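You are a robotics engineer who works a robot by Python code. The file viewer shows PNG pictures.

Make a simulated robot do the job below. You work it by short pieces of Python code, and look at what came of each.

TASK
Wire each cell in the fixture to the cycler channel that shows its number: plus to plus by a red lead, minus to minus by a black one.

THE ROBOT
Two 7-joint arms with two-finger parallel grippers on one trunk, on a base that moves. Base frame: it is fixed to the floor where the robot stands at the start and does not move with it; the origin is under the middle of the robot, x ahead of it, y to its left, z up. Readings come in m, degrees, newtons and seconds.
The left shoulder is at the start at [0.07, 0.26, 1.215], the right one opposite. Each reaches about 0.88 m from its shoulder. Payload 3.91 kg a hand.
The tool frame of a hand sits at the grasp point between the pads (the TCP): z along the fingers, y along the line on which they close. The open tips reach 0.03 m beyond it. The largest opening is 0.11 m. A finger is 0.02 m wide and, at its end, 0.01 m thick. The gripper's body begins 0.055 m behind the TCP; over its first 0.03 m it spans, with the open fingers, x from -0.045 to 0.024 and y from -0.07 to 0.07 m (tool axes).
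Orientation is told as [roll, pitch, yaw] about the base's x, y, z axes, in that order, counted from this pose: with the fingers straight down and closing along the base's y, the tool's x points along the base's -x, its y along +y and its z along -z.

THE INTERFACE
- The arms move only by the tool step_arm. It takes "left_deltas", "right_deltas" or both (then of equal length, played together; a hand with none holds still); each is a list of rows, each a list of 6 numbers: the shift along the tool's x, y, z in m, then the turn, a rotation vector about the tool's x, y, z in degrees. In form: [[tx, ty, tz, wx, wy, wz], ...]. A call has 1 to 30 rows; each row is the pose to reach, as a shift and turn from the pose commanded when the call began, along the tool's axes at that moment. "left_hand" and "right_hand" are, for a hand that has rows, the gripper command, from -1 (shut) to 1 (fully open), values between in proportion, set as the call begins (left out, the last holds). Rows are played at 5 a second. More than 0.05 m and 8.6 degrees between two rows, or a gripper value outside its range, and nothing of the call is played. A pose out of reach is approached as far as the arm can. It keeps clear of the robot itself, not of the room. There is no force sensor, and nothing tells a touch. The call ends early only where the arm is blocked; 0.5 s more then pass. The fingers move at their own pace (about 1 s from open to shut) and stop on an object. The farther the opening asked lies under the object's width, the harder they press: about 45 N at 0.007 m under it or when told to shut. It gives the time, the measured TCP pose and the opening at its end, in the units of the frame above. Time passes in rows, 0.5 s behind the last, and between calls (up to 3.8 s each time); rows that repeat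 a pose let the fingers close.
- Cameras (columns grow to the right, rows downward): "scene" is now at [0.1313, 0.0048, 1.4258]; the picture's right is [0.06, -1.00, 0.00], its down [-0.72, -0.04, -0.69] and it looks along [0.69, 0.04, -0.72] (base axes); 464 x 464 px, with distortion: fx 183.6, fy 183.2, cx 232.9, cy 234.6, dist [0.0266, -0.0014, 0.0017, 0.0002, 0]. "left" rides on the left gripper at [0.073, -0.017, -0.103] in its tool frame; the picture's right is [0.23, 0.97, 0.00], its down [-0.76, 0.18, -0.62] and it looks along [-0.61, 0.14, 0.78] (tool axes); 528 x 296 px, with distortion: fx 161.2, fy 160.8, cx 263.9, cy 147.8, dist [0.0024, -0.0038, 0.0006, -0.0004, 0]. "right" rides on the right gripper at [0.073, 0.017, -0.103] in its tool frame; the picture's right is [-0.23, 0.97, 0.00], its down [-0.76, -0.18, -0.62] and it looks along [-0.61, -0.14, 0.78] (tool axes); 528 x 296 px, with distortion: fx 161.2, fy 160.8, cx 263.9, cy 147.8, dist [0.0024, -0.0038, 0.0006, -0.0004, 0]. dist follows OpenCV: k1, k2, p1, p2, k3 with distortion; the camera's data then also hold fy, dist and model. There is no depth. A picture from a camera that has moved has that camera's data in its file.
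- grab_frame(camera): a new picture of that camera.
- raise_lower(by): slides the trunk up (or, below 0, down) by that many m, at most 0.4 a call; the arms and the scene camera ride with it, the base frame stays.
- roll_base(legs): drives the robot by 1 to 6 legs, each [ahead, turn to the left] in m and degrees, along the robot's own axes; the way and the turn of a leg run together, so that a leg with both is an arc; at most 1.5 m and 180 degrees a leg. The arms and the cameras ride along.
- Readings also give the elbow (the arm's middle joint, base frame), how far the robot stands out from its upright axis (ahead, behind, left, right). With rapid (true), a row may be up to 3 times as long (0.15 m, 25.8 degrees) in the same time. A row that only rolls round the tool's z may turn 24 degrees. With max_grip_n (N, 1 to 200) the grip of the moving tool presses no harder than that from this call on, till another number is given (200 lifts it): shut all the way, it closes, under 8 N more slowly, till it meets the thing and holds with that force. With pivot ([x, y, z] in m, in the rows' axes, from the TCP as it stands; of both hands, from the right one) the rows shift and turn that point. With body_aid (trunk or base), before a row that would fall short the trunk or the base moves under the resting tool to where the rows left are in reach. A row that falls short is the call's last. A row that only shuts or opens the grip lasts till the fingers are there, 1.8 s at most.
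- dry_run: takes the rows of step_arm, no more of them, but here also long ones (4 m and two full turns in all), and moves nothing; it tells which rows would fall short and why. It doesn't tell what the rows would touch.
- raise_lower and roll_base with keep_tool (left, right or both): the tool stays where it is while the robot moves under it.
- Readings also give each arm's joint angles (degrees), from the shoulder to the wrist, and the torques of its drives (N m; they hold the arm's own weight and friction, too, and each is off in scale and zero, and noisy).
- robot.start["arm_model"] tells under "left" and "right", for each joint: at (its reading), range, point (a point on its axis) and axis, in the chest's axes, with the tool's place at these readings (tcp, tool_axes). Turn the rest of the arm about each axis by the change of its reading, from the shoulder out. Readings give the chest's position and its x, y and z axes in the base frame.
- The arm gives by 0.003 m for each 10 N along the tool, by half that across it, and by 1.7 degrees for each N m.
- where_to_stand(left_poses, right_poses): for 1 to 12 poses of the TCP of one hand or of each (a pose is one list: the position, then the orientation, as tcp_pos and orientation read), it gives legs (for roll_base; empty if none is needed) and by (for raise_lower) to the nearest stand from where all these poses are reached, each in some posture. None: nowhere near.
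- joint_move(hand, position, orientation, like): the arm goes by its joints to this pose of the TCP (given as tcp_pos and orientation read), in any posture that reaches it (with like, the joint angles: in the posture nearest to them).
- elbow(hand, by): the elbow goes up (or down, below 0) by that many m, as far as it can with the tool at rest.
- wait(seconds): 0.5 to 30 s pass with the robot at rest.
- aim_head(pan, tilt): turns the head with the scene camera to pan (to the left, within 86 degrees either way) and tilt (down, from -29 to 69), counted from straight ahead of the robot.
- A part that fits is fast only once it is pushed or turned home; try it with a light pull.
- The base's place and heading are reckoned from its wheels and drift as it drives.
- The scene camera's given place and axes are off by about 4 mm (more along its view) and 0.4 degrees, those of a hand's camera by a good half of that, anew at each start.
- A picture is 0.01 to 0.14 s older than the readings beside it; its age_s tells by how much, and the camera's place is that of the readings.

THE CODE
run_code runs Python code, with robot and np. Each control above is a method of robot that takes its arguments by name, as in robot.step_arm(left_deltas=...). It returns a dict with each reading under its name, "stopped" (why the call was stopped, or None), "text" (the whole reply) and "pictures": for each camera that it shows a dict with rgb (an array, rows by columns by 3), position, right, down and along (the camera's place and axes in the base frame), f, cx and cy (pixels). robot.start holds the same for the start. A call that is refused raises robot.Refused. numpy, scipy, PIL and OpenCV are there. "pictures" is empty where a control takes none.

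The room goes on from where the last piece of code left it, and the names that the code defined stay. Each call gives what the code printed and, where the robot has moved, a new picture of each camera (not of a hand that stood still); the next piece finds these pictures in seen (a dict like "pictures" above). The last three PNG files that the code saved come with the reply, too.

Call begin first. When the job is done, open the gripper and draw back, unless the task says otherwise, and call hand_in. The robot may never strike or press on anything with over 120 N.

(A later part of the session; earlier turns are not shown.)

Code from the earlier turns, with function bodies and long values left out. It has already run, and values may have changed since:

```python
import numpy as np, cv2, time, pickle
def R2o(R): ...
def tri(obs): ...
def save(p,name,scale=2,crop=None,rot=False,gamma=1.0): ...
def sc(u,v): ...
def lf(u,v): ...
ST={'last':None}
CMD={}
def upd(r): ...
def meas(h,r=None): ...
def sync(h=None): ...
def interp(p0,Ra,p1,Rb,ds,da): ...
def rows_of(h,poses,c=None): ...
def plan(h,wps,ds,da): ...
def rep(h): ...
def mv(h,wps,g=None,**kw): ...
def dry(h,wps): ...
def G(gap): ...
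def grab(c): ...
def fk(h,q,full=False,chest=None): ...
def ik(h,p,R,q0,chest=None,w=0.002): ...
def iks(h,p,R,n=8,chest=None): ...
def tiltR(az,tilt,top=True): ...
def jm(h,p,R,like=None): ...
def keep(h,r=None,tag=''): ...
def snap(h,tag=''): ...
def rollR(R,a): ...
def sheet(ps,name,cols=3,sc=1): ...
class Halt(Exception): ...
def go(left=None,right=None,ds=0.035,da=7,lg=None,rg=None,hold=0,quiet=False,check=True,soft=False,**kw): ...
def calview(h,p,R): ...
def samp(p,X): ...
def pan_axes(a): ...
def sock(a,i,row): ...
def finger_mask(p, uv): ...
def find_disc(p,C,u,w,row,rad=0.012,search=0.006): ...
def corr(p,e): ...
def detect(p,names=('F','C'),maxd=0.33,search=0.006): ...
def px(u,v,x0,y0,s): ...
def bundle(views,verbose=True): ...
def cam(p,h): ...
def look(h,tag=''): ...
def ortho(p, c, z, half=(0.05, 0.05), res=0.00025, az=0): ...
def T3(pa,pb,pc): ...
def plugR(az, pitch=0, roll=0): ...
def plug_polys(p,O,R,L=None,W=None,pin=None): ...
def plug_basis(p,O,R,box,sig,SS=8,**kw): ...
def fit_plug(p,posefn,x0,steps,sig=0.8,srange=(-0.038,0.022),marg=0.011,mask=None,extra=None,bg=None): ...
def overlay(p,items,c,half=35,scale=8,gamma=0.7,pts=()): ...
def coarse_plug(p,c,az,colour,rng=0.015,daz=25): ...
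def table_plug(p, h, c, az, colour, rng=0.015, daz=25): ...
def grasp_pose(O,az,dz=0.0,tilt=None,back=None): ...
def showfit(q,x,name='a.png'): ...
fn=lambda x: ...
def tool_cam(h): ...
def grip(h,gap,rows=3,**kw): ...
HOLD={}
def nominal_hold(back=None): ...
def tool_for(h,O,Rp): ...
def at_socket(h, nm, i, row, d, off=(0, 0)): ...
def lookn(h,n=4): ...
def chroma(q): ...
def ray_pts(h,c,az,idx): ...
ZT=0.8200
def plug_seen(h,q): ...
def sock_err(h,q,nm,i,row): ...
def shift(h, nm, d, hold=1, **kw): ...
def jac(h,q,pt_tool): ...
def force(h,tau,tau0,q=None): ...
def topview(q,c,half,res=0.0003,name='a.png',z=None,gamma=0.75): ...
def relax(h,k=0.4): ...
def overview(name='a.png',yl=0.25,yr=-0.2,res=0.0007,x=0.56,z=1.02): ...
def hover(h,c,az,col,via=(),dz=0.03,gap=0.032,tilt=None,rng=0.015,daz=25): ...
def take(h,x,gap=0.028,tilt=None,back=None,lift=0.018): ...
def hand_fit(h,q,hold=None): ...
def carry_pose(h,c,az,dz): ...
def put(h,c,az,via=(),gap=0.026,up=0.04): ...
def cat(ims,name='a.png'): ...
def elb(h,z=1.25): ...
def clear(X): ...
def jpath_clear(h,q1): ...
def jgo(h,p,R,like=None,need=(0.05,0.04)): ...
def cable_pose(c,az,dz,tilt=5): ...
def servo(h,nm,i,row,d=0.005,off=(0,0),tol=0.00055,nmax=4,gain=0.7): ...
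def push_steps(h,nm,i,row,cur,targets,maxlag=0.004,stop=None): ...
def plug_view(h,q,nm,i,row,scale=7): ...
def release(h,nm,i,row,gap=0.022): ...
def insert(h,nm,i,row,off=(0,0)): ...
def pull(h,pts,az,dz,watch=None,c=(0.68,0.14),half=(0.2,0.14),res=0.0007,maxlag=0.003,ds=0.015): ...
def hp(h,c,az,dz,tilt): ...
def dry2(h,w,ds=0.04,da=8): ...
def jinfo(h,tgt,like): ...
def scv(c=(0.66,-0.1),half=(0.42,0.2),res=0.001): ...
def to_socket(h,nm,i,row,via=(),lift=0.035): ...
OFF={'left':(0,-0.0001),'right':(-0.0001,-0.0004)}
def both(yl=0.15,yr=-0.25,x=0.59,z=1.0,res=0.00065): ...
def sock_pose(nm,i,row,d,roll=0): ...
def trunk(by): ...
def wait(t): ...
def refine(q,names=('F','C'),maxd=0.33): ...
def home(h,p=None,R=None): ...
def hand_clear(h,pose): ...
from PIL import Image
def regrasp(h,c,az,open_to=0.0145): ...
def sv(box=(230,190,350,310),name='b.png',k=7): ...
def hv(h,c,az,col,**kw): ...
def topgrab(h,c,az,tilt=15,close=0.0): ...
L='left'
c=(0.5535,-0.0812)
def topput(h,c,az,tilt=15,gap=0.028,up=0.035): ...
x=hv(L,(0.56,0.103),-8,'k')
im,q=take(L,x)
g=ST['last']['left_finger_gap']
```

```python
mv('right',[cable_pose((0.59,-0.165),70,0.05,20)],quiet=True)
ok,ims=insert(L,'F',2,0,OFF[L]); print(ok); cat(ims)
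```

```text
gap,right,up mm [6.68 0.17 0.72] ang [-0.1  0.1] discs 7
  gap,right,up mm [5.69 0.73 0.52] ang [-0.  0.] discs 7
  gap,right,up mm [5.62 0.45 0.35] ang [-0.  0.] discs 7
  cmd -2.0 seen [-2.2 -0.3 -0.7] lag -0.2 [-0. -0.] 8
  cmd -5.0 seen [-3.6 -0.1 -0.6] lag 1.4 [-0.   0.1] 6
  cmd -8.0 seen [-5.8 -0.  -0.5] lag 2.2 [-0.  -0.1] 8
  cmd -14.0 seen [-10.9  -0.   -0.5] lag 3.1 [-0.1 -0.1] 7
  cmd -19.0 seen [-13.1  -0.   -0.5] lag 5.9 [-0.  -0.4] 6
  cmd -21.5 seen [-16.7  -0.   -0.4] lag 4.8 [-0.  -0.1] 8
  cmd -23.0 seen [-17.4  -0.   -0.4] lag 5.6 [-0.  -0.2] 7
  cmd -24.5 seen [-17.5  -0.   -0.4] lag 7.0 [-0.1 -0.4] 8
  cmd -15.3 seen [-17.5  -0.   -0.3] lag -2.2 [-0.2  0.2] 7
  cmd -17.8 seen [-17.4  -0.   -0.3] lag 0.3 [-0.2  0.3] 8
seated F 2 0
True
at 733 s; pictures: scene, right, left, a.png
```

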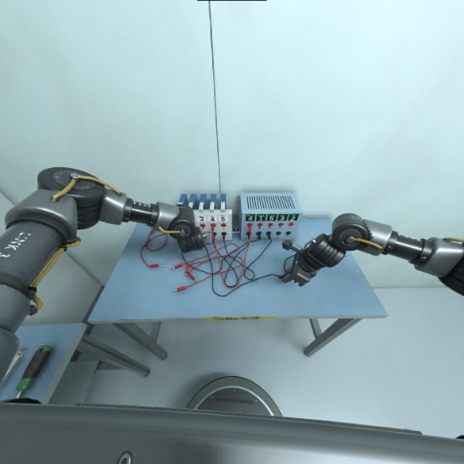

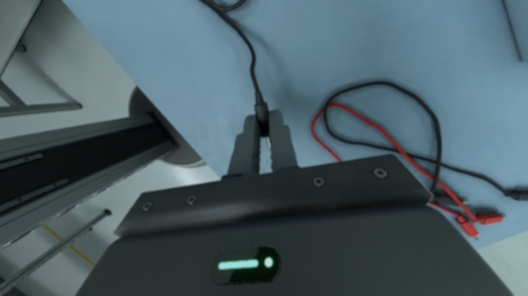

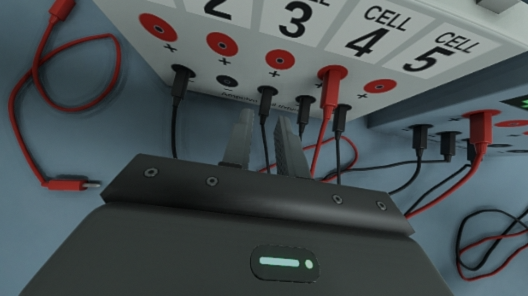

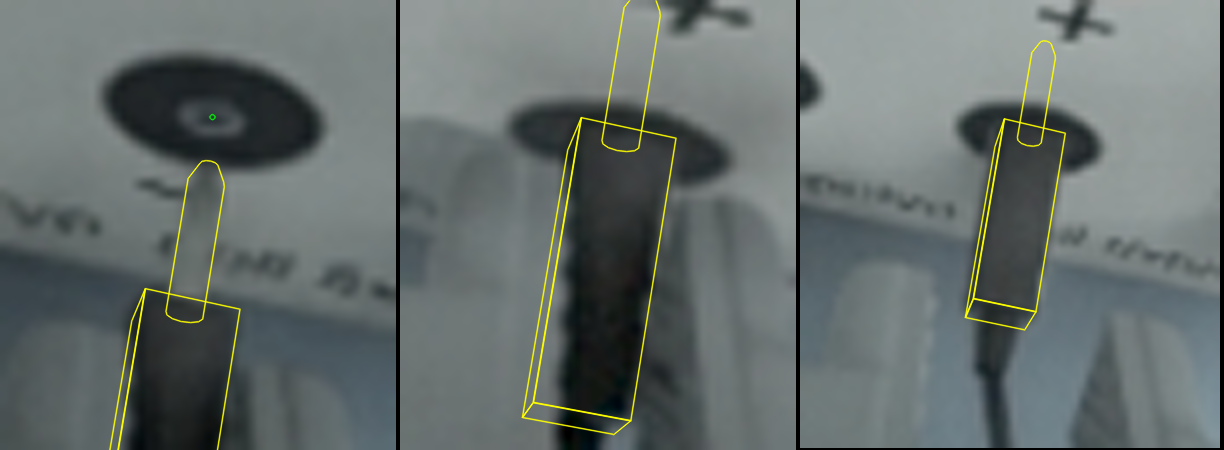

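```python
mv(L,[hp(L,(0.68,0.19),0,0.15,45),hp(L,(0.62,0.40),0,0.22,40)],g=G(0.06),quiet=True)
h='right'
for azh in [120,135,150]:
    c=(0.60,-0.15)
    O=np.array([c[0]-0.015*np.cos(np.radians(azh)),c[1]-0.015*np.sin(np.radians(azh)),ZT+0.005])
    w=[cable_pose(c,100,0.03,15),cable_pose(c,azh,0.03,15),cable_pose(c,azh,0.0,15)]
    print(azh,dry(h,w))
    w2=w+[cable_pose(c,azh,0.05,15),cable_pose(c,azh-90,0.05,15),cable_pose(c,azh-180,0.05,20),grasp_pose(O,azh-180,0.03),grasp_pose(O,azh-180,0.0)]
    print('   ',dry(h,w2))
```

```text
120 every row is in reach
    every row is in reach
135 every row is in reach
    every row is in reach
150 every row is in reach
    every row is in reach
at 736 s; pictures: scene, left
```

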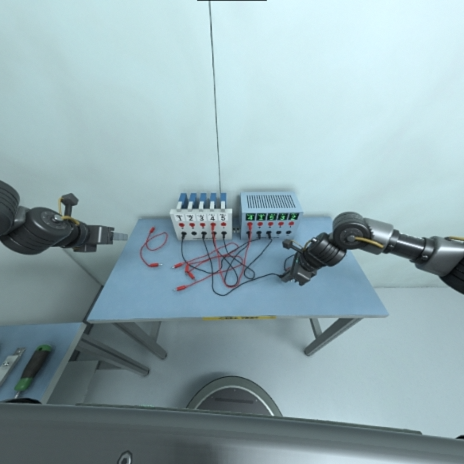

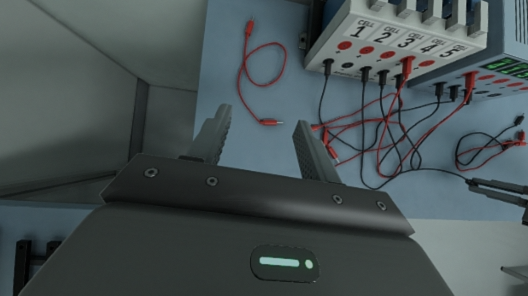

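```python
c=(0.605,-0.14)
mv(h,[cable_pose(c,100,0.03,15),cable_pose(c,150,0.025,15)],quiet=True)
rep(h)
topput(h,c,150,up=0.05)
mv(h,[cable_pose(c,60,0.06,15),cable_pose(c,-30,0.06,20)],quiet=True)
x=hv(h,(0.618,-0.1475),-30,'k')
rep(h)
```

```text
right [ 0.6115 -0.1448  0.8769] [ -0.2  15.1 -30. ] gap 0.0108 err mm [-0.2 -0.9  0.3] [-0.1  0.2  0.1] q [90.6, 14.7, -123.4, 81.1, -55.3, 20.4, -171.7]
plug at [  0.6156  -0.1457 -30.0375] res 7.6 match 0.73
right [ 0.5885 -0.1301  0.8771] [  0.   45.1 149.8] gap 0.0317 err mm [-0.2  0.3 -0.7] [-0.  -0.1 -0.1] q [90.7, -15.4, -141.9, 104.1, -81.6, -32.4, 70.8]
at 752 s; pictures: scene, right, b.png, a.png
```

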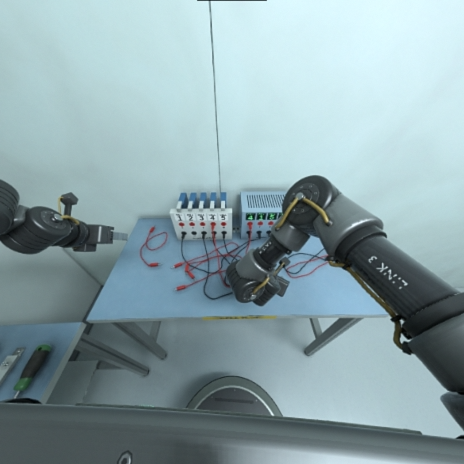

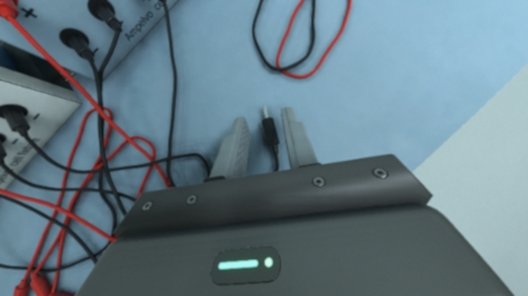

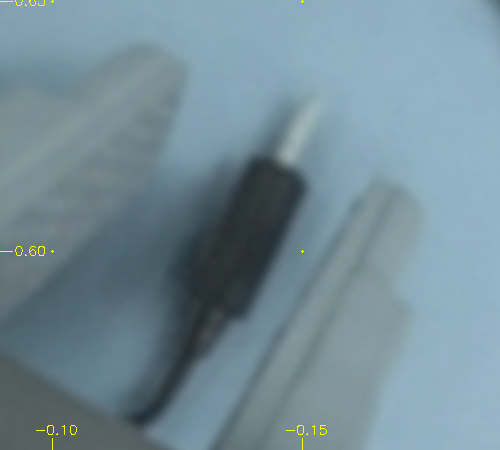

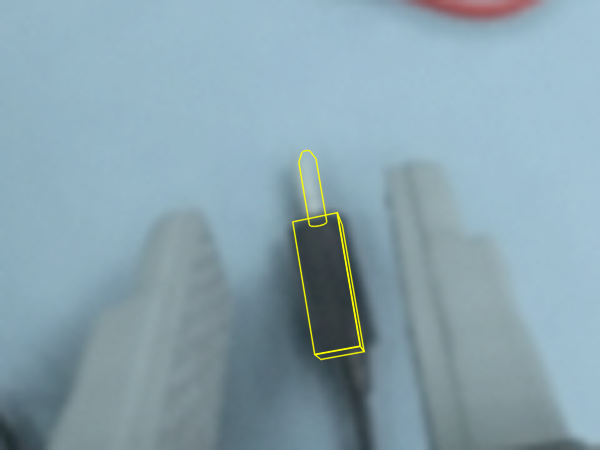

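```python
im,q=take(h,np.array([0.6158,-0.1457,-28.0]))
g=ST['last']['right_finger_gap']
if 0.009<g<0.0117:
    im2=to_socket(h,'C',3,0,via=[hp(h,(0.65,-0.15),-15,0.07,45),hp(h,(0.72,-0.17),0,0.08,45)],lift=0.025)
    cat([im,im2])
else:
    cat([im])
```

```text
gap 0.0121 0.0121 touch mm 0.6 -0.3 in hand (along, left) mm [-0.2  0.2] res 6.0
at 756 s; pictures: scene, right, a.png
```

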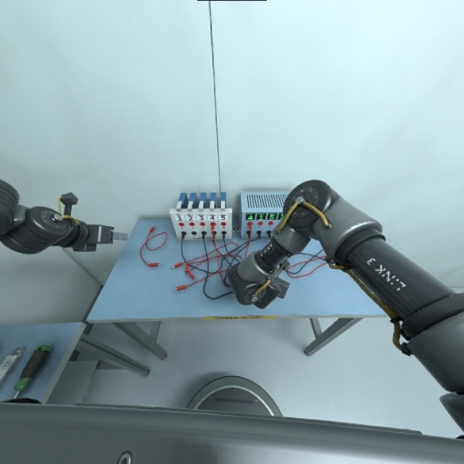

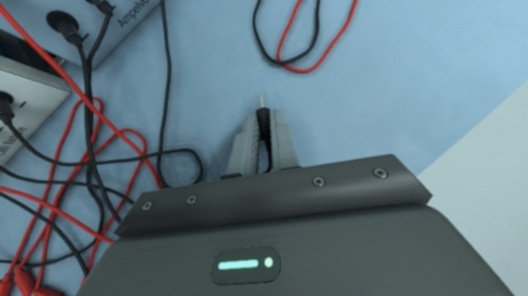

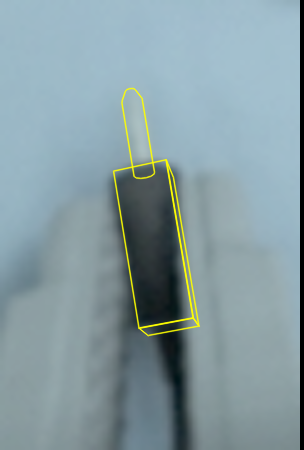

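```python
def regrasp(h,c,az,open_to=0.016):
    mv(h,[hp(h,c,az,0.02,45),hp(h,c,az,0.005,45)],ds=0.015,hold=1,quiet=True)
    mv(h,[hp(h,c,az,-0.0008,45)],ds=0.003,hold=1,quiet=True,check=False)
    grip(h,open_to,4)
    grip(h,0.0,4)
    mv(h,[hp(h,c,az,0.018,45)],ds=0.012,hold=1,quiet=True)
    q=look(h)
    d,e,im=hand_fit(h,q)
    print('regrasp gap',ST['last'][h+'_finger_gap'],'in hand',(np.array(d)*1e3).round(1),e)
    return im,q,d
im,q,d=regrasp(h,(0.635,-0.135),-10)
cat([im])
```

```text
regrasp gap 0.0122 in hand [0.2 0.2] 4.616585148986396
at 762 s; pictures: scene, right, a.png
```

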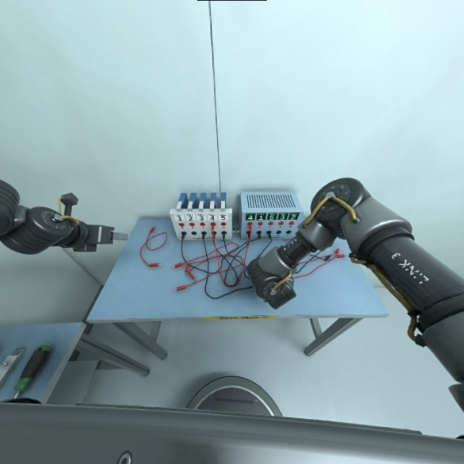

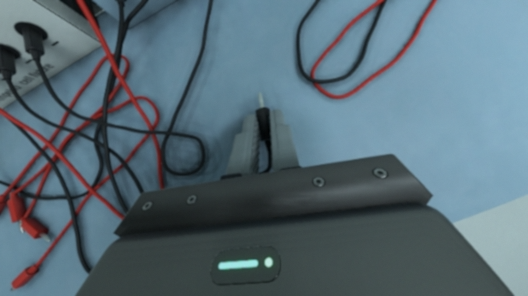

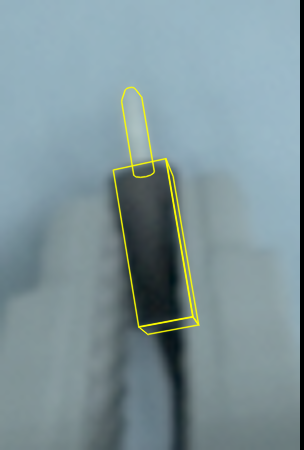

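```python
def regrasp2(h,c,az,side=0.003,open_to=0.021):
    mv(h,[hp(h,c,az,0.02,45),hp(h,c,az,0.005,45)],ds=0.015,hold=1,quiet=True)
    mv(h,[hp(h,c,az,-0.0003,45)],ds=0.003,hold=1,quiet=True,check=False)
    grip(h,open_to,4)
    n=np.array([-np.sin(np.radians(az)),np.cos(np.radians(az))])
    c2=np.array(c)+side*n
    mv(h,[hp(h,c2,az,-0.0008,45)],ds=0.003,hold=1,quiet=True,check=False)
    grip(h,0.0,4)
    mv(h,[hp(h,c2,az,0.018,45)],ds=0.012,hold=1,quiet=True)
    q=look(h)
    d,e,im=hand_fit(h,q)
    print('regrasp gap',ST['last'][h+'_finger_gap'],'in hand',(np.array(d)*1e3).round(1),e)
    return im,q,d
im,q,d=regrasp2(h,(0.635,-0.135),-10)
cat([im])
```

```text
regrasp gap 0.0121 in hand [ 1.8 -0.4] 5.276475228840963
at 768 s; pictures: scene, a.png
```

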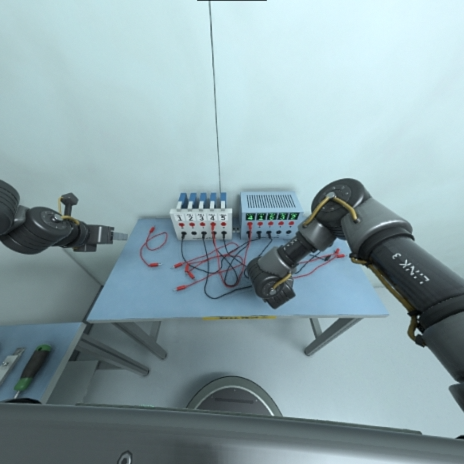

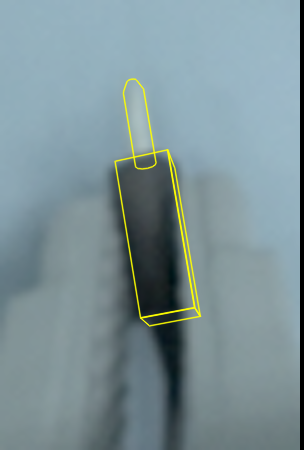

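```python
HOLD[h]=(HOLD[h][0]+HOLD[h][1][:,0]*0.0017,HOLD[h][1])
im2=to_socket(h,'C',3,0,via=[hp(h,(0.66,-0.15),-8,0.07,45),hp(h,(0.72,-0.17),0,0.08,45)],lift=0.025)
cat([im2])
```

```text
right [ 0.7721 -0.1817  0.8912] [   0.3   44.8 -175.8] gap 0.0121 err mm [-0.3 -2.1 -1.1] [-0.2  0.2 -0.2] q [87.3, 22.2, -124.6, 86.8, -28.6, -38.7, -38.2]
in hand now [0.6 0.2]
at 772 s; pictures: scene, right, a.png
```

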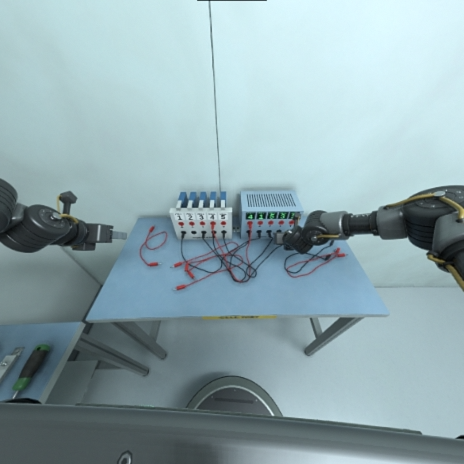

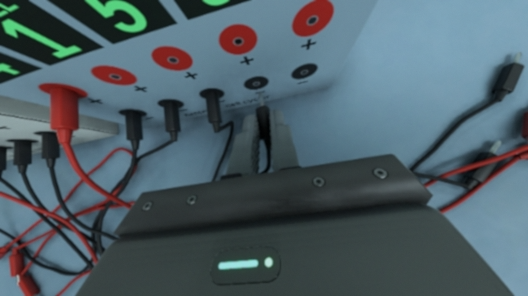

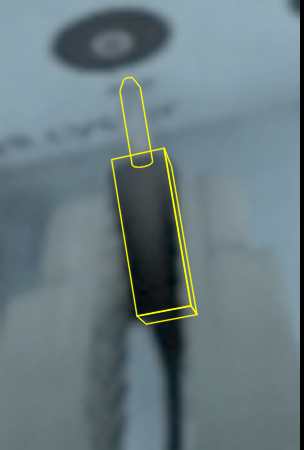

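```python
ok,ims=insert(h,'C',3,0,OFF[h]); print(ok); cat(ims)
```

```text
gap,right,up mm [ 8.43  2.09 -0.84] ang [ 0.2 -0.2] discs 6
  gap,right,up mm [ 5.83 -0.12 -1.16] ang [ 0.3 -0.1] discs 6
  gap,right,up mm [ 4.87 -0.08 -0.32] ang [ 0.3 -0.2] discs 6
  cmd -2.0 seen [-0.8 -0.1  0.1] lag 1.2 [ 0.2 -0.2] 6
  cmd -5.0 seen [-2.9 -0.4 -1. ] lag 2.1 [ 0.2 -0.4] 6
  cmd -8.0 seen [-5.9 -0.3 -1.5] lag 2.1 [ 0.2 -0.5] 7
  cmd -14.0 seen [-11.3  -0.3  -1.6] lag 2.7 [ 0.2 -0.6] 7
  cmd -19.0 seen [-13.2  -0.3  -1.7] lag 5.8 [ 0.1 -0.8] 7
  cmd -21.5 seen [-17.   -0.3  -1.7] lag 4.5 [-0.1 -0.6] 6
  cmd -23.0 seen [-17.9  -0.3  -1.8] lag 5.1 [-0.1 -0.6] 6
  cmd -24.5 seen [-17.9  -0.2  -1.8] lag 6.6 [-0.1 -0.6] 6
  cmd -15.7 seen [-18.   -0.2  -1.7] lag -2.3 [ 0.  -0.1] 6
  cmd -18.2 seen [-18.   -0.2  -1.7] lag 0.3 [-0.  -0.3] 6
seated C 3 0
True
at 783 s; pictures: scene, right, a.png
```

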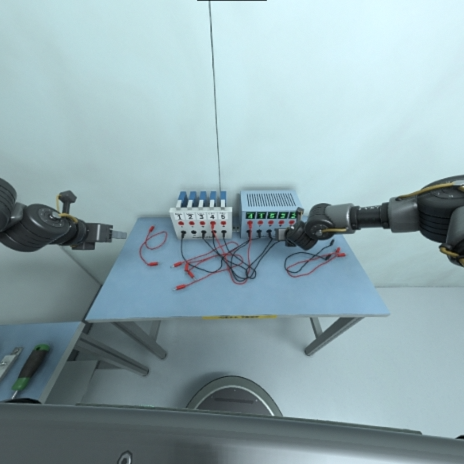

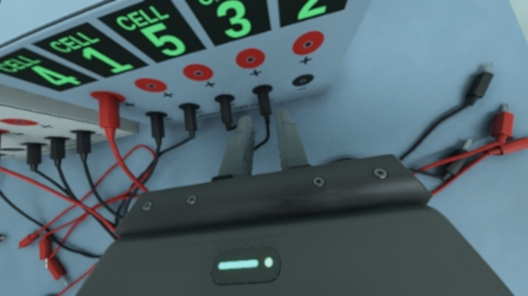

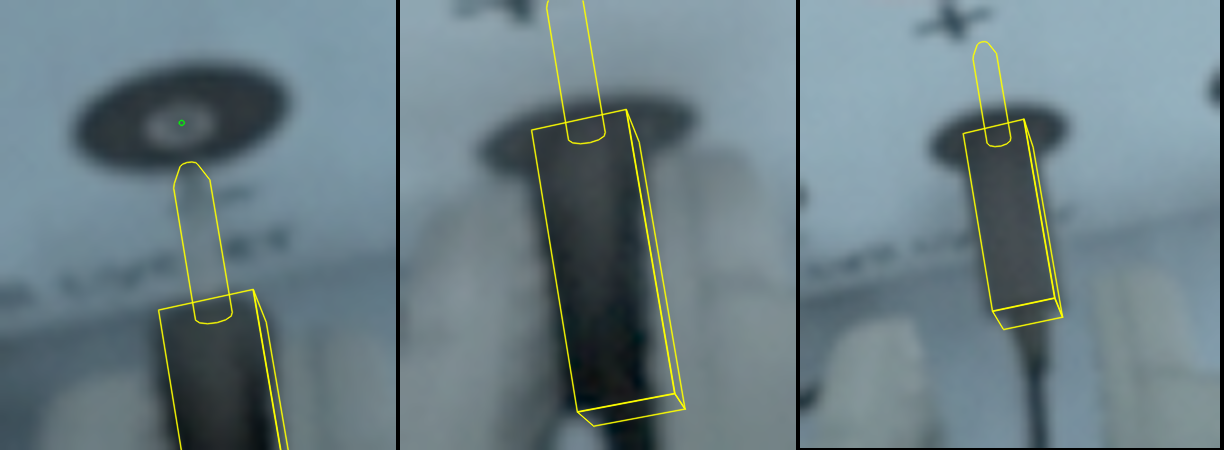

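```python
mv(h,[hp(h,(0.72,-0.2),5,0.12,45),hp(h,(0.66,-0.26),0,0.10,40)],g=G(0.1),hold=1,quiet=True)
q2=lookn(h,3)
t=topview(q2,(0.70,-0.27),(0.12,0.10),0.00028,'a.png')
mv(h,[hp(h,(0.73,-0.39),-5,0.09,40)],hold=1)
q3=lookn(h,3)
t=topview(q3,(0.77,-0.40),(0.11,0.10),0.00025,'b.png')
```

```text
right [ 0.697  -0.3873  0.9416] [  0.1  39.8 175. ] gap 0.1 err mm [-0.1  0.3  0.3] [-0.1  0.2 -0.1] q [95.0, 53.2, -122.7, 105.0, -34.6, -35.3, -44.8]
at 786 s; pictures: scene, right, a.png, b.png
```

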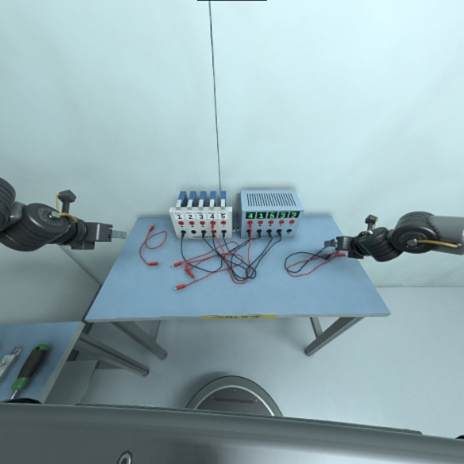

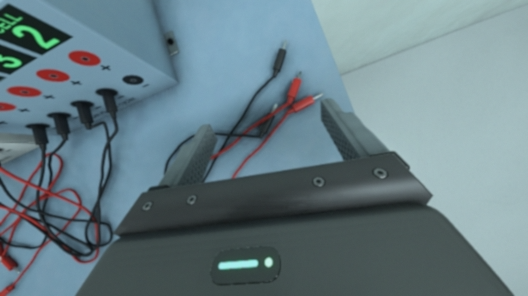

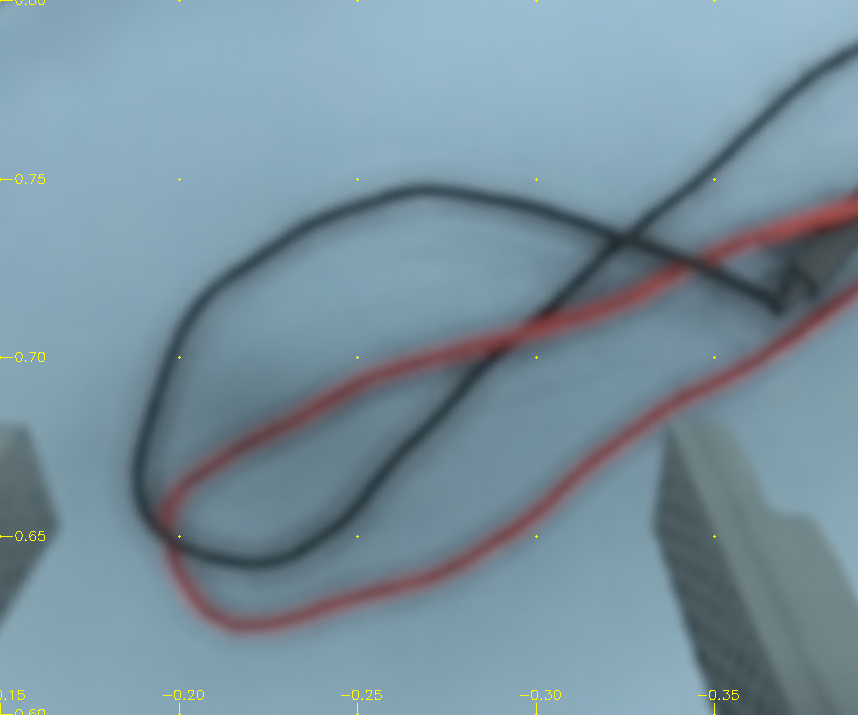

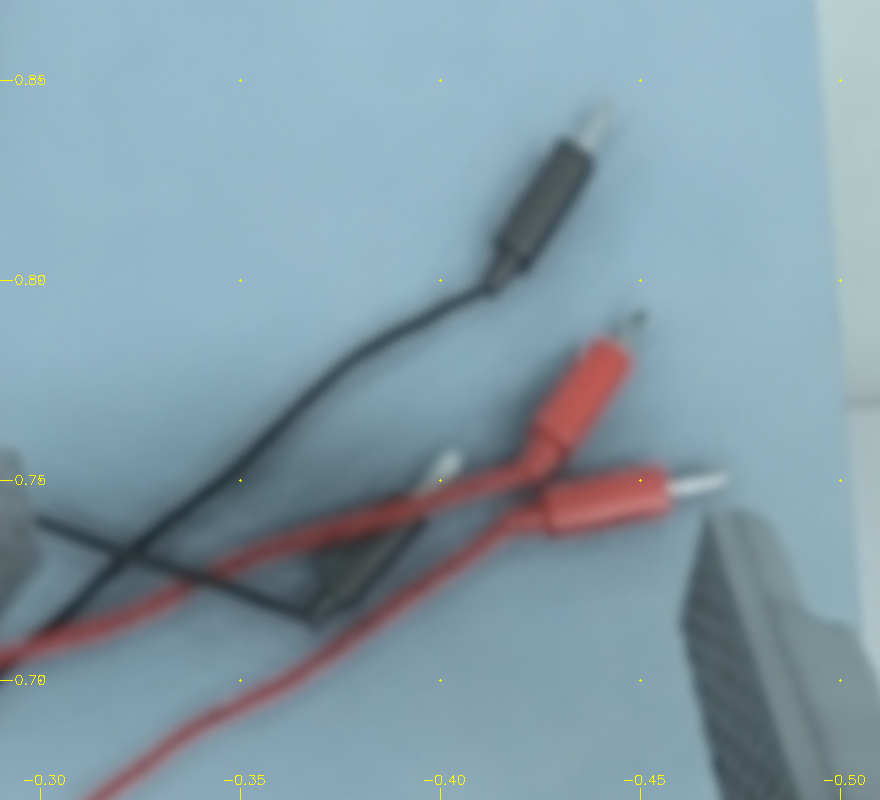

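```python
O=np.array([0.833,-0.434,ZT+0.005])
print(dry(h,[grasp_pose(O,-32,0.05),grasp_pose(O,-32,0.0)]))
x=hv(h,(0.833,-0.434),-32,'k')
rep(h)
```

```text
every row is in reach
plug at [  0.8294  -0.433  -36.8561] res 7.4 match 0.76
right [ 0.8073 -0.4144  0.879 ] [  0.   45.  148.2] gap 0.0318 err mm [1.7 1.1 0.4] [-0.  -0.   0.1] q [81.3, 32.7, -116.5, 67.1, -40.1, -36.9, -26.2]
at 788 s; pictures: scene, right, b.png, a.png
```

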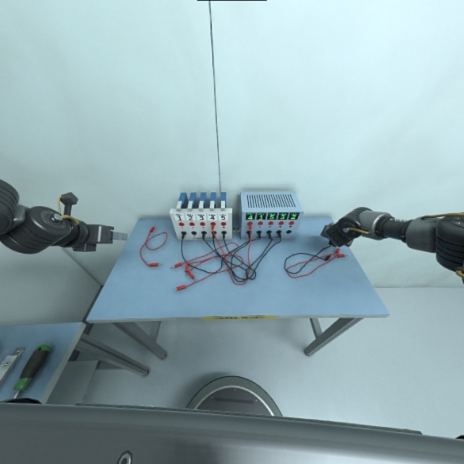

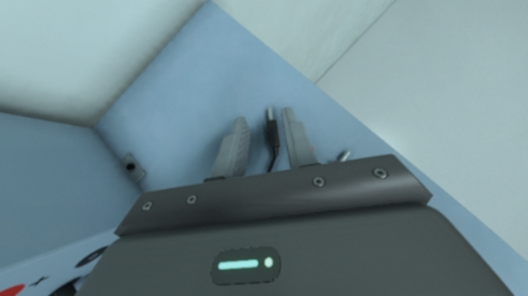

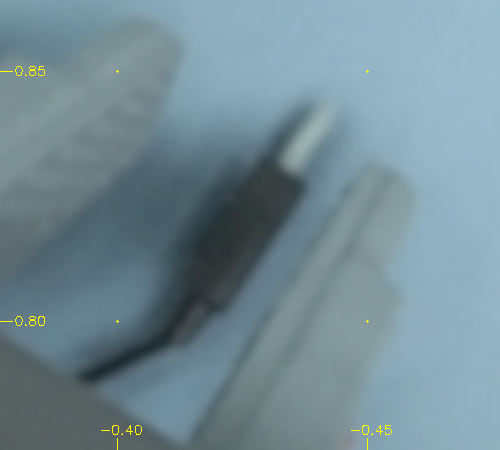

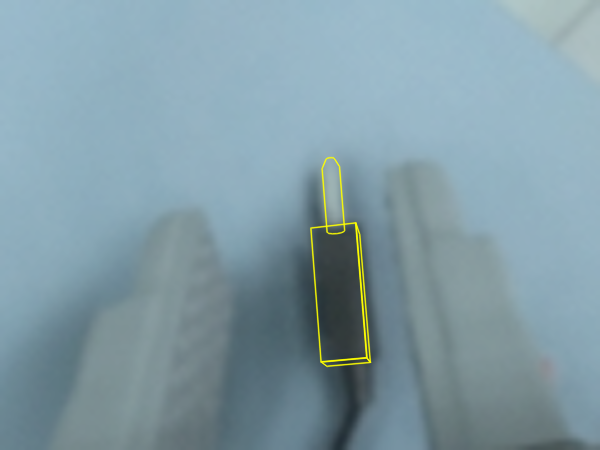

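```python
im,q=take(h,np.array([0.8296,-0.433,-35.0]))
g=ST['last']['right_finger_gap']
ims=[]
B=(250,170,380,320)
assert 0.009<g<0.0125
for w in [[hp(h,(0.80,-0.41),-25,0.10,45),hp(h,(0.76,-0.37),0,0.22,50)],[hp(h,(0.71,-0.32),25,0.35,60)],[hp(h,(0.68,-0.29),45,0.46,70)]]:
    mv(h,w,ds=0.02,hold=2,quiet=True); ims.append(sv(B,None,4))
rep(h)
Image.fromarray(np.hstack(ims)).save('a.png')
```

```text
gap 0.0107 0.0107 touch mm -0.1 -0.1 in hand (along, left) mm [2.  0.2] res 4.2
right [ 0.6493 -0.3198  1.2894] [  -0.4   70.1 -135.5] gap 0.0107 err mm [-1.3  0.4 -1.6] [ 0.2  0.  -0.1] q [119.4, 75.0, -102.3, 116.8, -29.6, 9.7, -78.6]
at 800 s; pictures: scene, right, a.png
```

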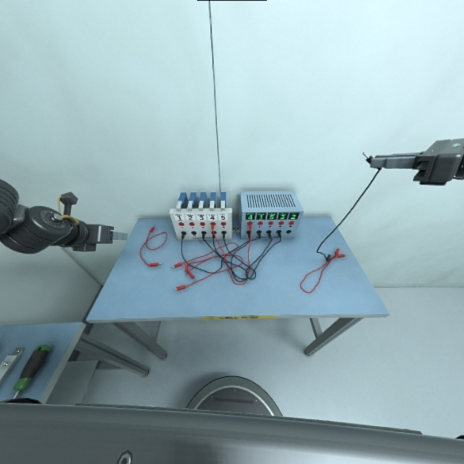

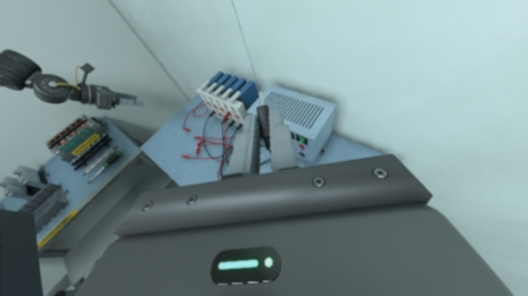

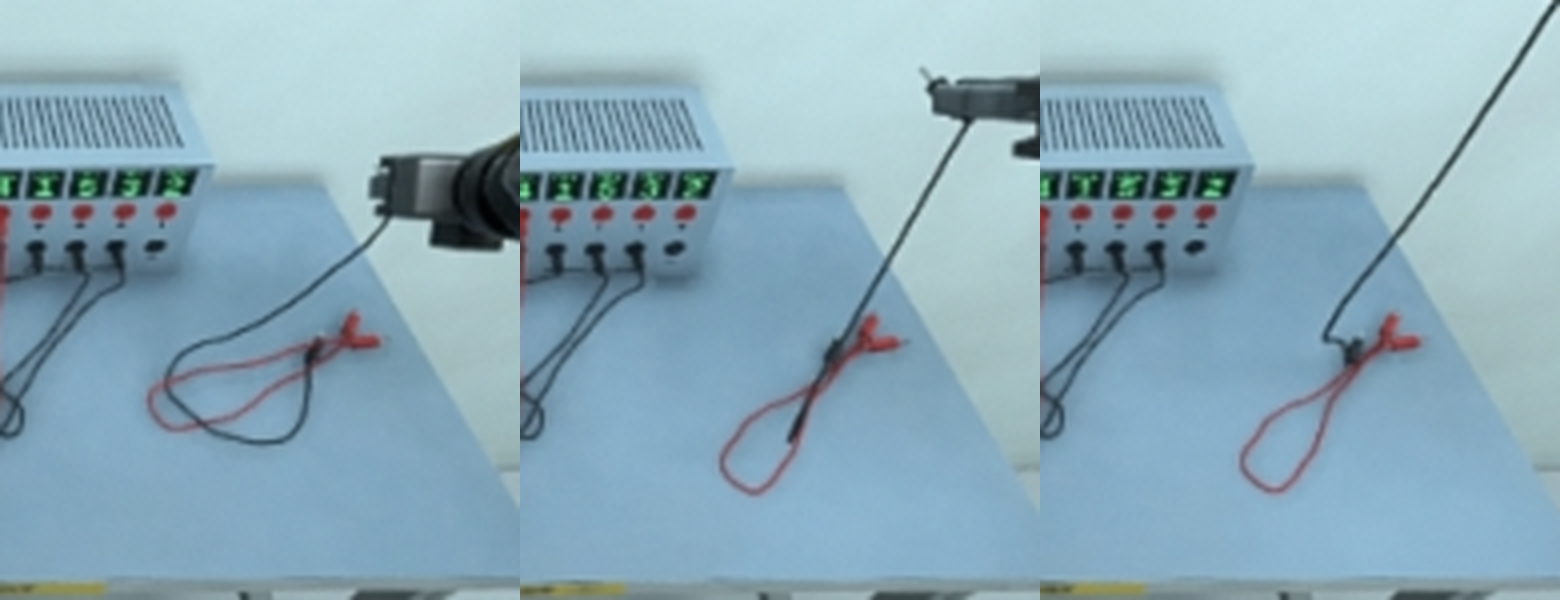

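```python
print(ST['last']['chest position'])
trunk(0.14)
ims=[sv((250,190,370,330),None,4)]
p=CMD[h][0]; print(p)
w=[hp(h,(0.64,-0.24),55,0.63,72),hp(h,(0.58,-0.12),70,0.63,72),hp(h,(0.545,-0.04),80,0.63,72)]
print(dry(h,w))
mv(h,w,ds=0.012,da=3,hold=2)
wait(4)
ims.append(sv((190,190,310,330),None,4))
Image.fromarray(np.hstack(ims)).save('a.png')
```

```text
[0.0915, -0.0009, 1.2698]
trunk [0.0917, -0.0003, 1.4114] None
[ 0.6491 -0.32    1.4299]
every row is in reach
right [ 0.5361 -0.0828  1.4596] [  0.   71.7 -99.7] gap 0.0107 err mm [-2. -1.  0.] [-0.3  0.1  0.3] q [116.2, 53.1, -96.4, 127.9, -17.1, 12.5, -71.4]
at 814 s; pictures: scene, right, left, a.png
```

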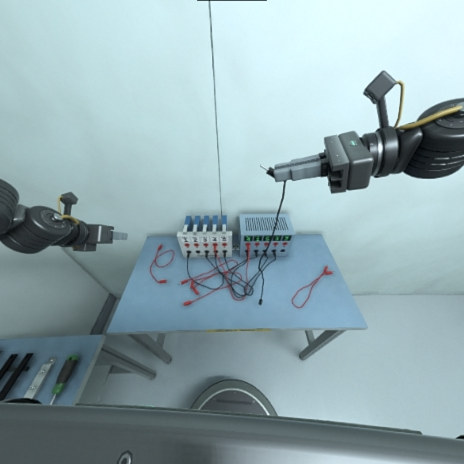

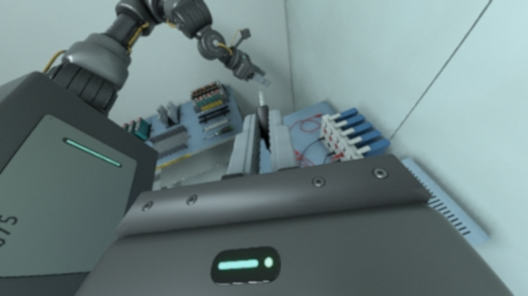

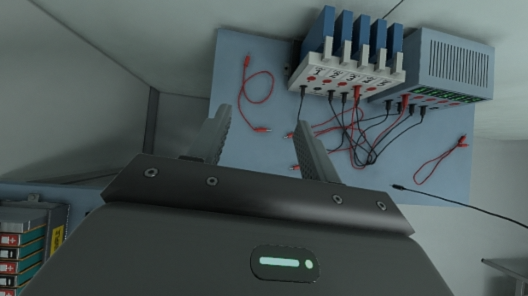

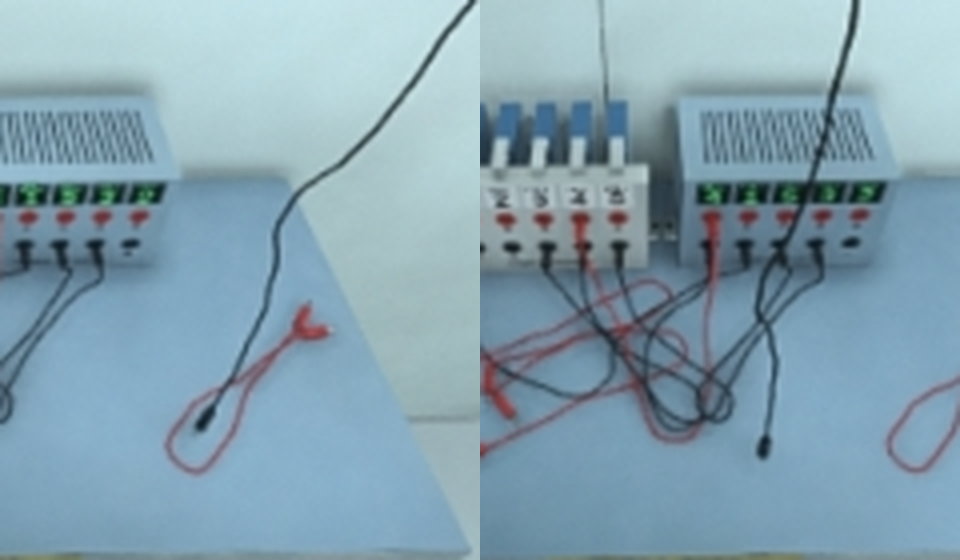

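```python
s=grab('scene'); ql=look('left')
a=np.array(Image.fromarray(s['rgb'][280:320,240:280]).resize((400,400),Image.LANCZOS))
b=np.array(Image.fromarray(ql['rgb'][166:206,380:420]).resize((400,400),Image.LANCZOS))
Image.fromarray(np.hstack([a,b])).save('a.png')
print(tri([(s,(260.5,303.5)),(ql,(392.5,185.5))]))
```

```text
(array([ 0.5454, -0.0898,  0.8785]), [0.6, 0.8])
at 814 s; pictures: a.png
```

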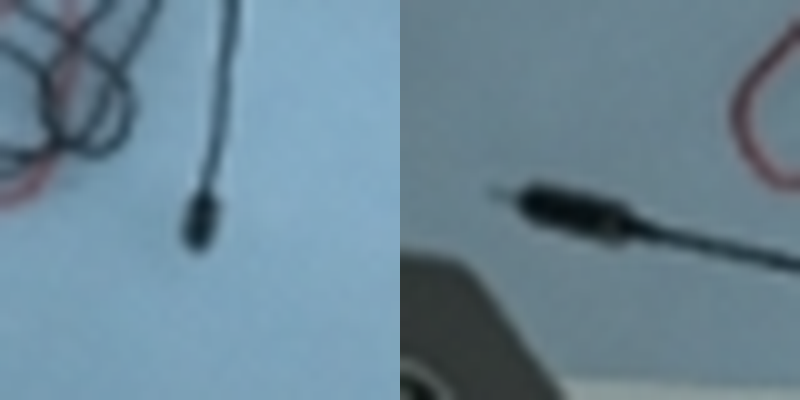

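```python
w1=[hp(h,(0.545,0.06),86,0.63,72),hp(h,(0.565,0.15),90,0.63,72)]
w2=[hp(h,(0.565,0.15),90,0.592,72),hp(h,(0.535,0.15),90,0.572,72),hp(h,(0.505,0.15),90,0.54,72),hp(h,(0.50,0.14),90,0.50,70)]
w3=[hp(h,(0.51,0.0),85,0.42,65),hp(h,(0.53,-0.15),70,0.27,55),hp(h,(0.57,-0.22),50,0.10,45)]
print(dry(h,w1+w2+w3))
mv(h,w1,ds=0.008,da=2,hold=2)
wait(5)
s=grab('scene'); ql=look('left')
a=sv((180,260,260,340),None,6)
b=np.array(Image.fromarray(ql['rgb'][130:230,280:440]).resize((768,480),Image.LANCZOS))
Image.fromarray(np.hstack([a,b])).save('a.png')
```

```text
every row is in reach
right [0.5629 0.1081 1.4596] [  0.7  71.9 -89.3] gap 0.0106 err mm [-2.6  0.4  0. ] [-0.1 -0.2  0. ] q [111.4, 22.1, -95.1, 108.0, -12.6, 10.0, -72.5]
at 825 s; pictures: scene, right, a.png
```

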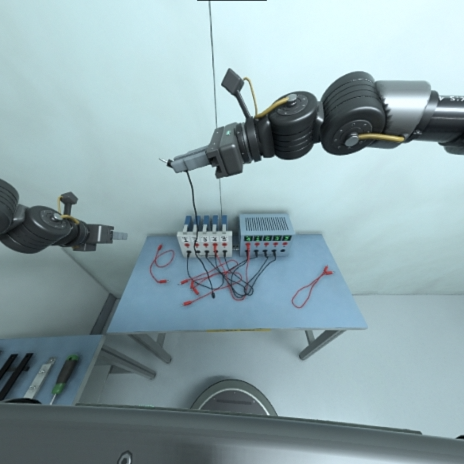

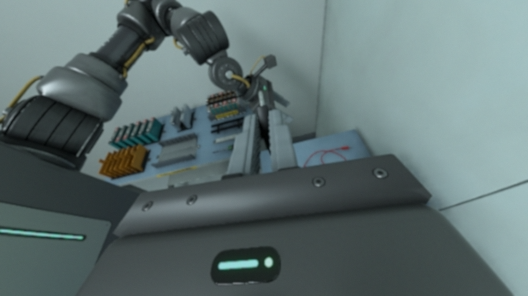

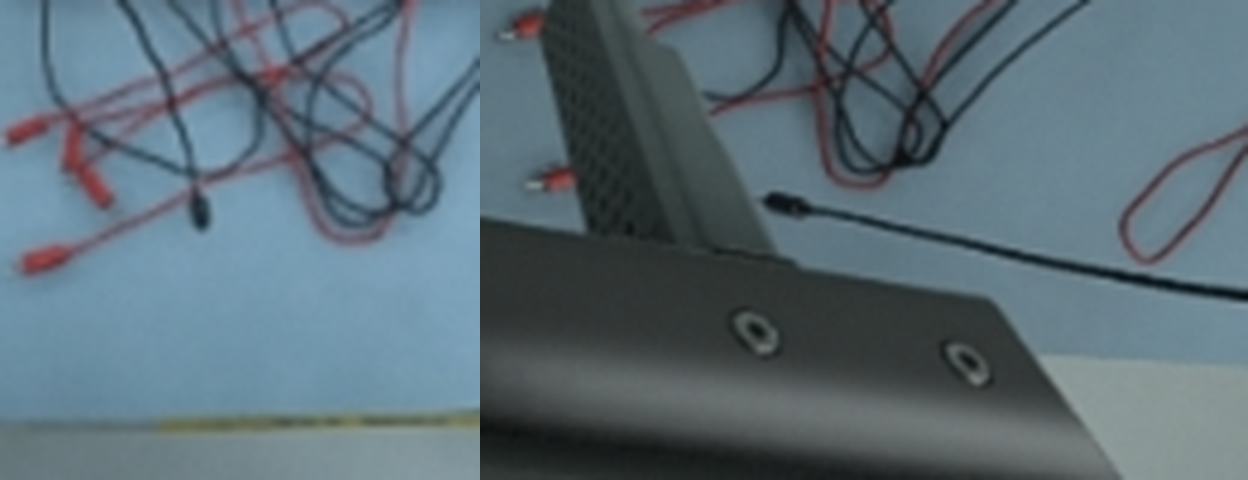

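```python
print(tri([(s,px(201,228,180,260,6)),(ql,(280+(766-480)/4.8,130+202/4.8))]))
B=(170,250,300,340)
mv(h,w2,ds=0.008,da=2,hold=1,quiet=True); ims=[sv(B,None,4)]
mv(h,w3[:2],ds=0.015,hold=1,quiet=True); ims.append(sv(B,None,4))
trunk(-0.13)
mv(h,w3[2:],ds=0.015,hold=1)
Image.fromarray(np.hstack(ims)).save('b.png')
im=scv((0.64,-0.02),(0.36,0.2),0.0008); Image.fromarray(np.asarray(im)).save('a.png')
```

```text
(array([0.5595, 0.1069, 0.881 ]), [0.3, 0.39])
trunk [0.0896, -0.0014, 1.2803] None
right [ 0.5477 -0.248   0.947 ] [   0.    44.7 -130. ] gap 0.0106 err mm [ 0.2 -0.4 -1.3] [-0.2  0.2 -0. ] q [84.4, 63.5, -121.2, 126.1, -12.4, -20.7, -101.5]
at 840 s; pictures: scene, right, left, b.png, a.png
```

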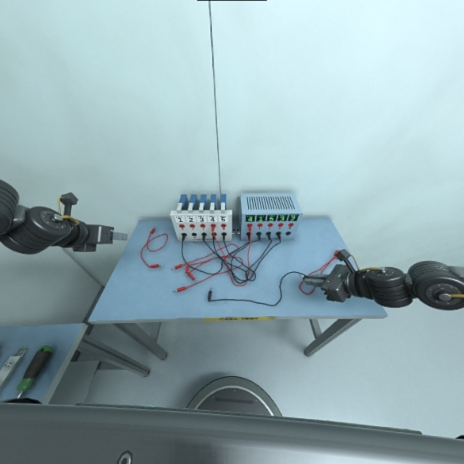

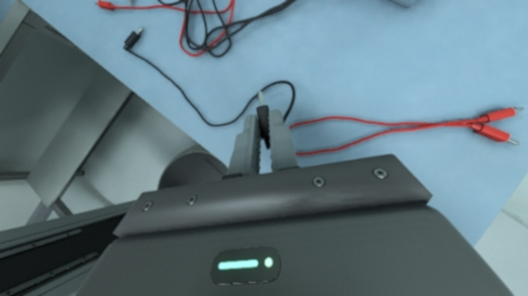

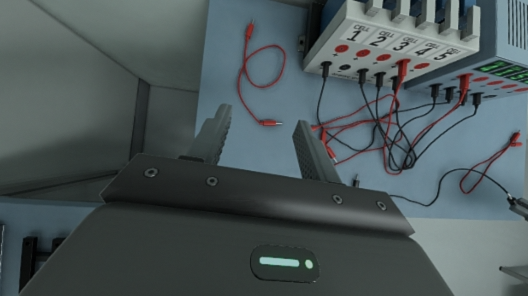

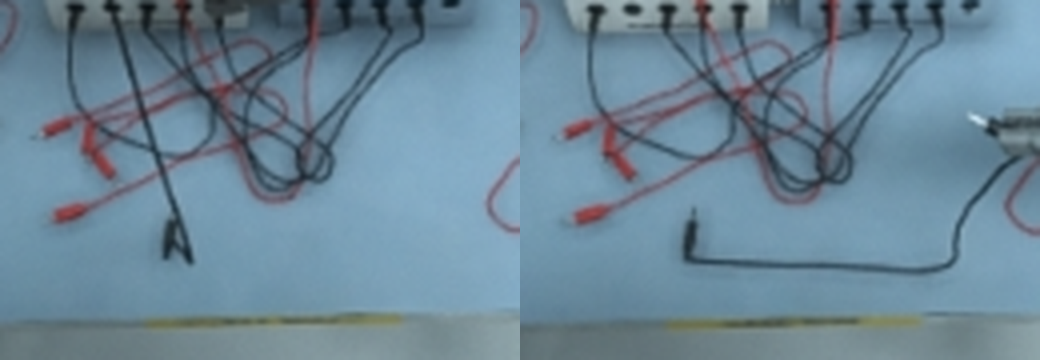

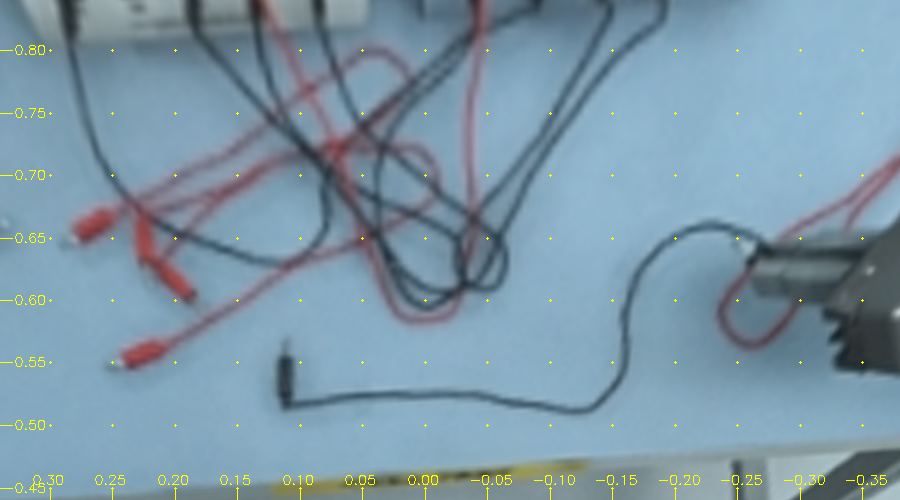

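```python
x=hv(L,(0.555,0.112),0,'k',via=[hp(L,(0.58,0.22),-5,0.15,45)])
rep(L)
```

```text
Traceback (most recent call last):
  File "code170", line 1, in <module>
    x=hv(L,(0.555,0.112),0,'k',via=[hp(L,(0.58,0.22),-5,0.15,45)])
  File "code134", line 2, in hv
    x,m,im=hover(h,c,az,col,**kw)
           ~~~~~^^^^^^^^^^^^^^^^^
Halt: DRY: left hand would fall short: row 8, 9, 10, 11, 12, 13, 14 (row 8: joint 3, 5 at its end (1 is at the shoulder); short by 0.031 m and 1.0 degrees; another posture of the arm reaches the last pose; with body_aid the robot looks for a place from which the rows are in reach)
at 840 s; pictures: scene
```

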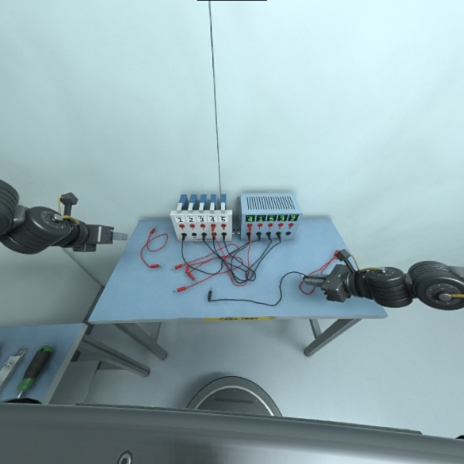

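```python
rep(L); print(ST['last']['left_elbow'])
O=np.array([0.555,0.112,ZT+0.005])
for via in [[hp(L,(0.62,0.30),-20,0.10,45),hp(L,(0.58,0.16),-20,0.06,45)],[hp(L,(0.62,0.30),-20,0.12,25),hp(L,(0.57,0.14),-5,0.06,20)],[hp(L,(0.60,0.35),0,0.07,45),hp(L,(0.57,0.2),0,0.05,45)]]:
    print(dry(L,via+[grasp_pose(O,0,0.03),grasp_pose(O,0,0.0)]))
```

```text
left [0.585  0.4001 1.0804] [   0.4   39.9 -179.8] gap 0.0594 err mm [ 0.5  0.1 -0.5] [-0.   0.1  0.1] q [114.9, 70.7, -118.3, 132.6, -58.9, -31.1, -35.7]
[0.3043, 0.6095, 1.3314]
every row is in reach
left hand would fall short: row 3, 4 (row 3: joint 3, 5 at its end (1 is at the shoulder); short by 0.006 m and 3.0 degrees; another posture of the arm reaches the last pose; with body_aid the robot looks for a place from which the rows are in reach)
every row is in reach
at 840 s; pictures: scene
```

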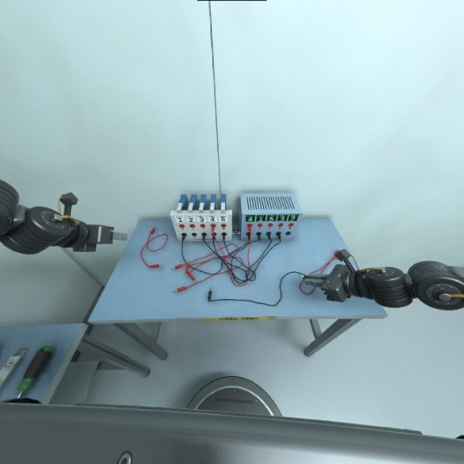

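```python
x=hv(L,(0.555,0.112),0,'k',via=[hp(L,(0.62,0.30),-20,0.10,45),hp(L,(0.58,0.16),-20,0.06,45)])
rep(L)
```

```text
plug at [ 0.5516  0.1092 -0.1612] res 8.4 match 0.67
left [0.5234 0.1133 0.877 ] [ -0.3  45.  179.8] gap 0.0315 err mm [ 1.2  0.8 -0.8] [ 0.1 -0.   0. ] q [27.6, 24.9, -62.4, 123.1, -52.2, -95.8, -63.0]
at 846 s; pictures: scene, left, b.png, a.png
```

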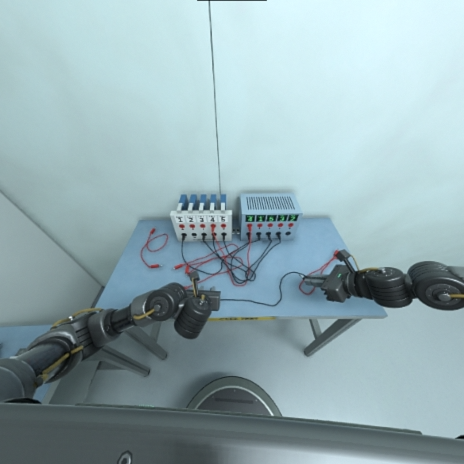

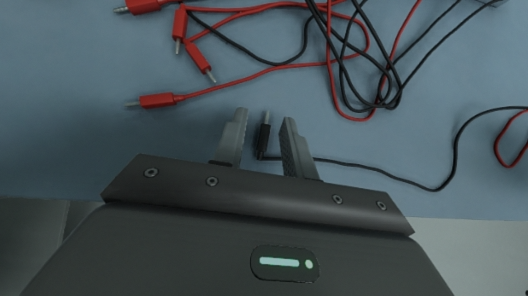

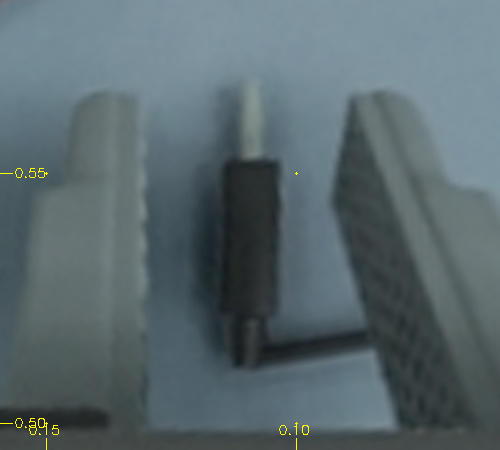

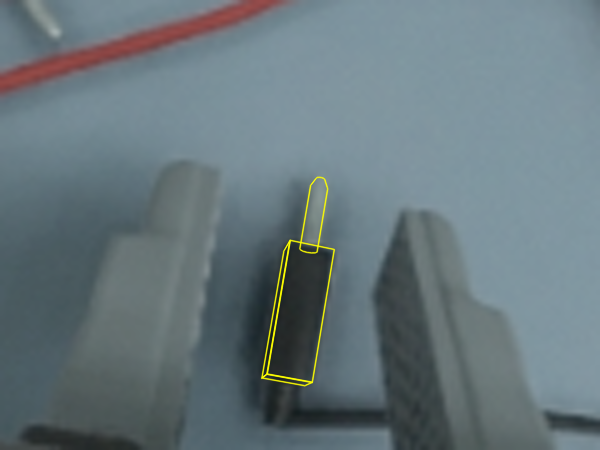

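```python
print(ST['last']['left_elbow'])
assert ST['last']['left_elbow'][2]>0.93
im,q=take(L,x)
print(ST['last']['left_elbow'])
cat([im])
```

```text
[0.3382, 0.3958, 0.9761]
gap 0.0109 0.0109 touch mm 1.2 1.2 in hand (along, left) mm [-2.3 -0.6] res 4.4
[0.3511, 0.3906, 0.9799]
at 850 s; pictures: scene, left, a.png
```

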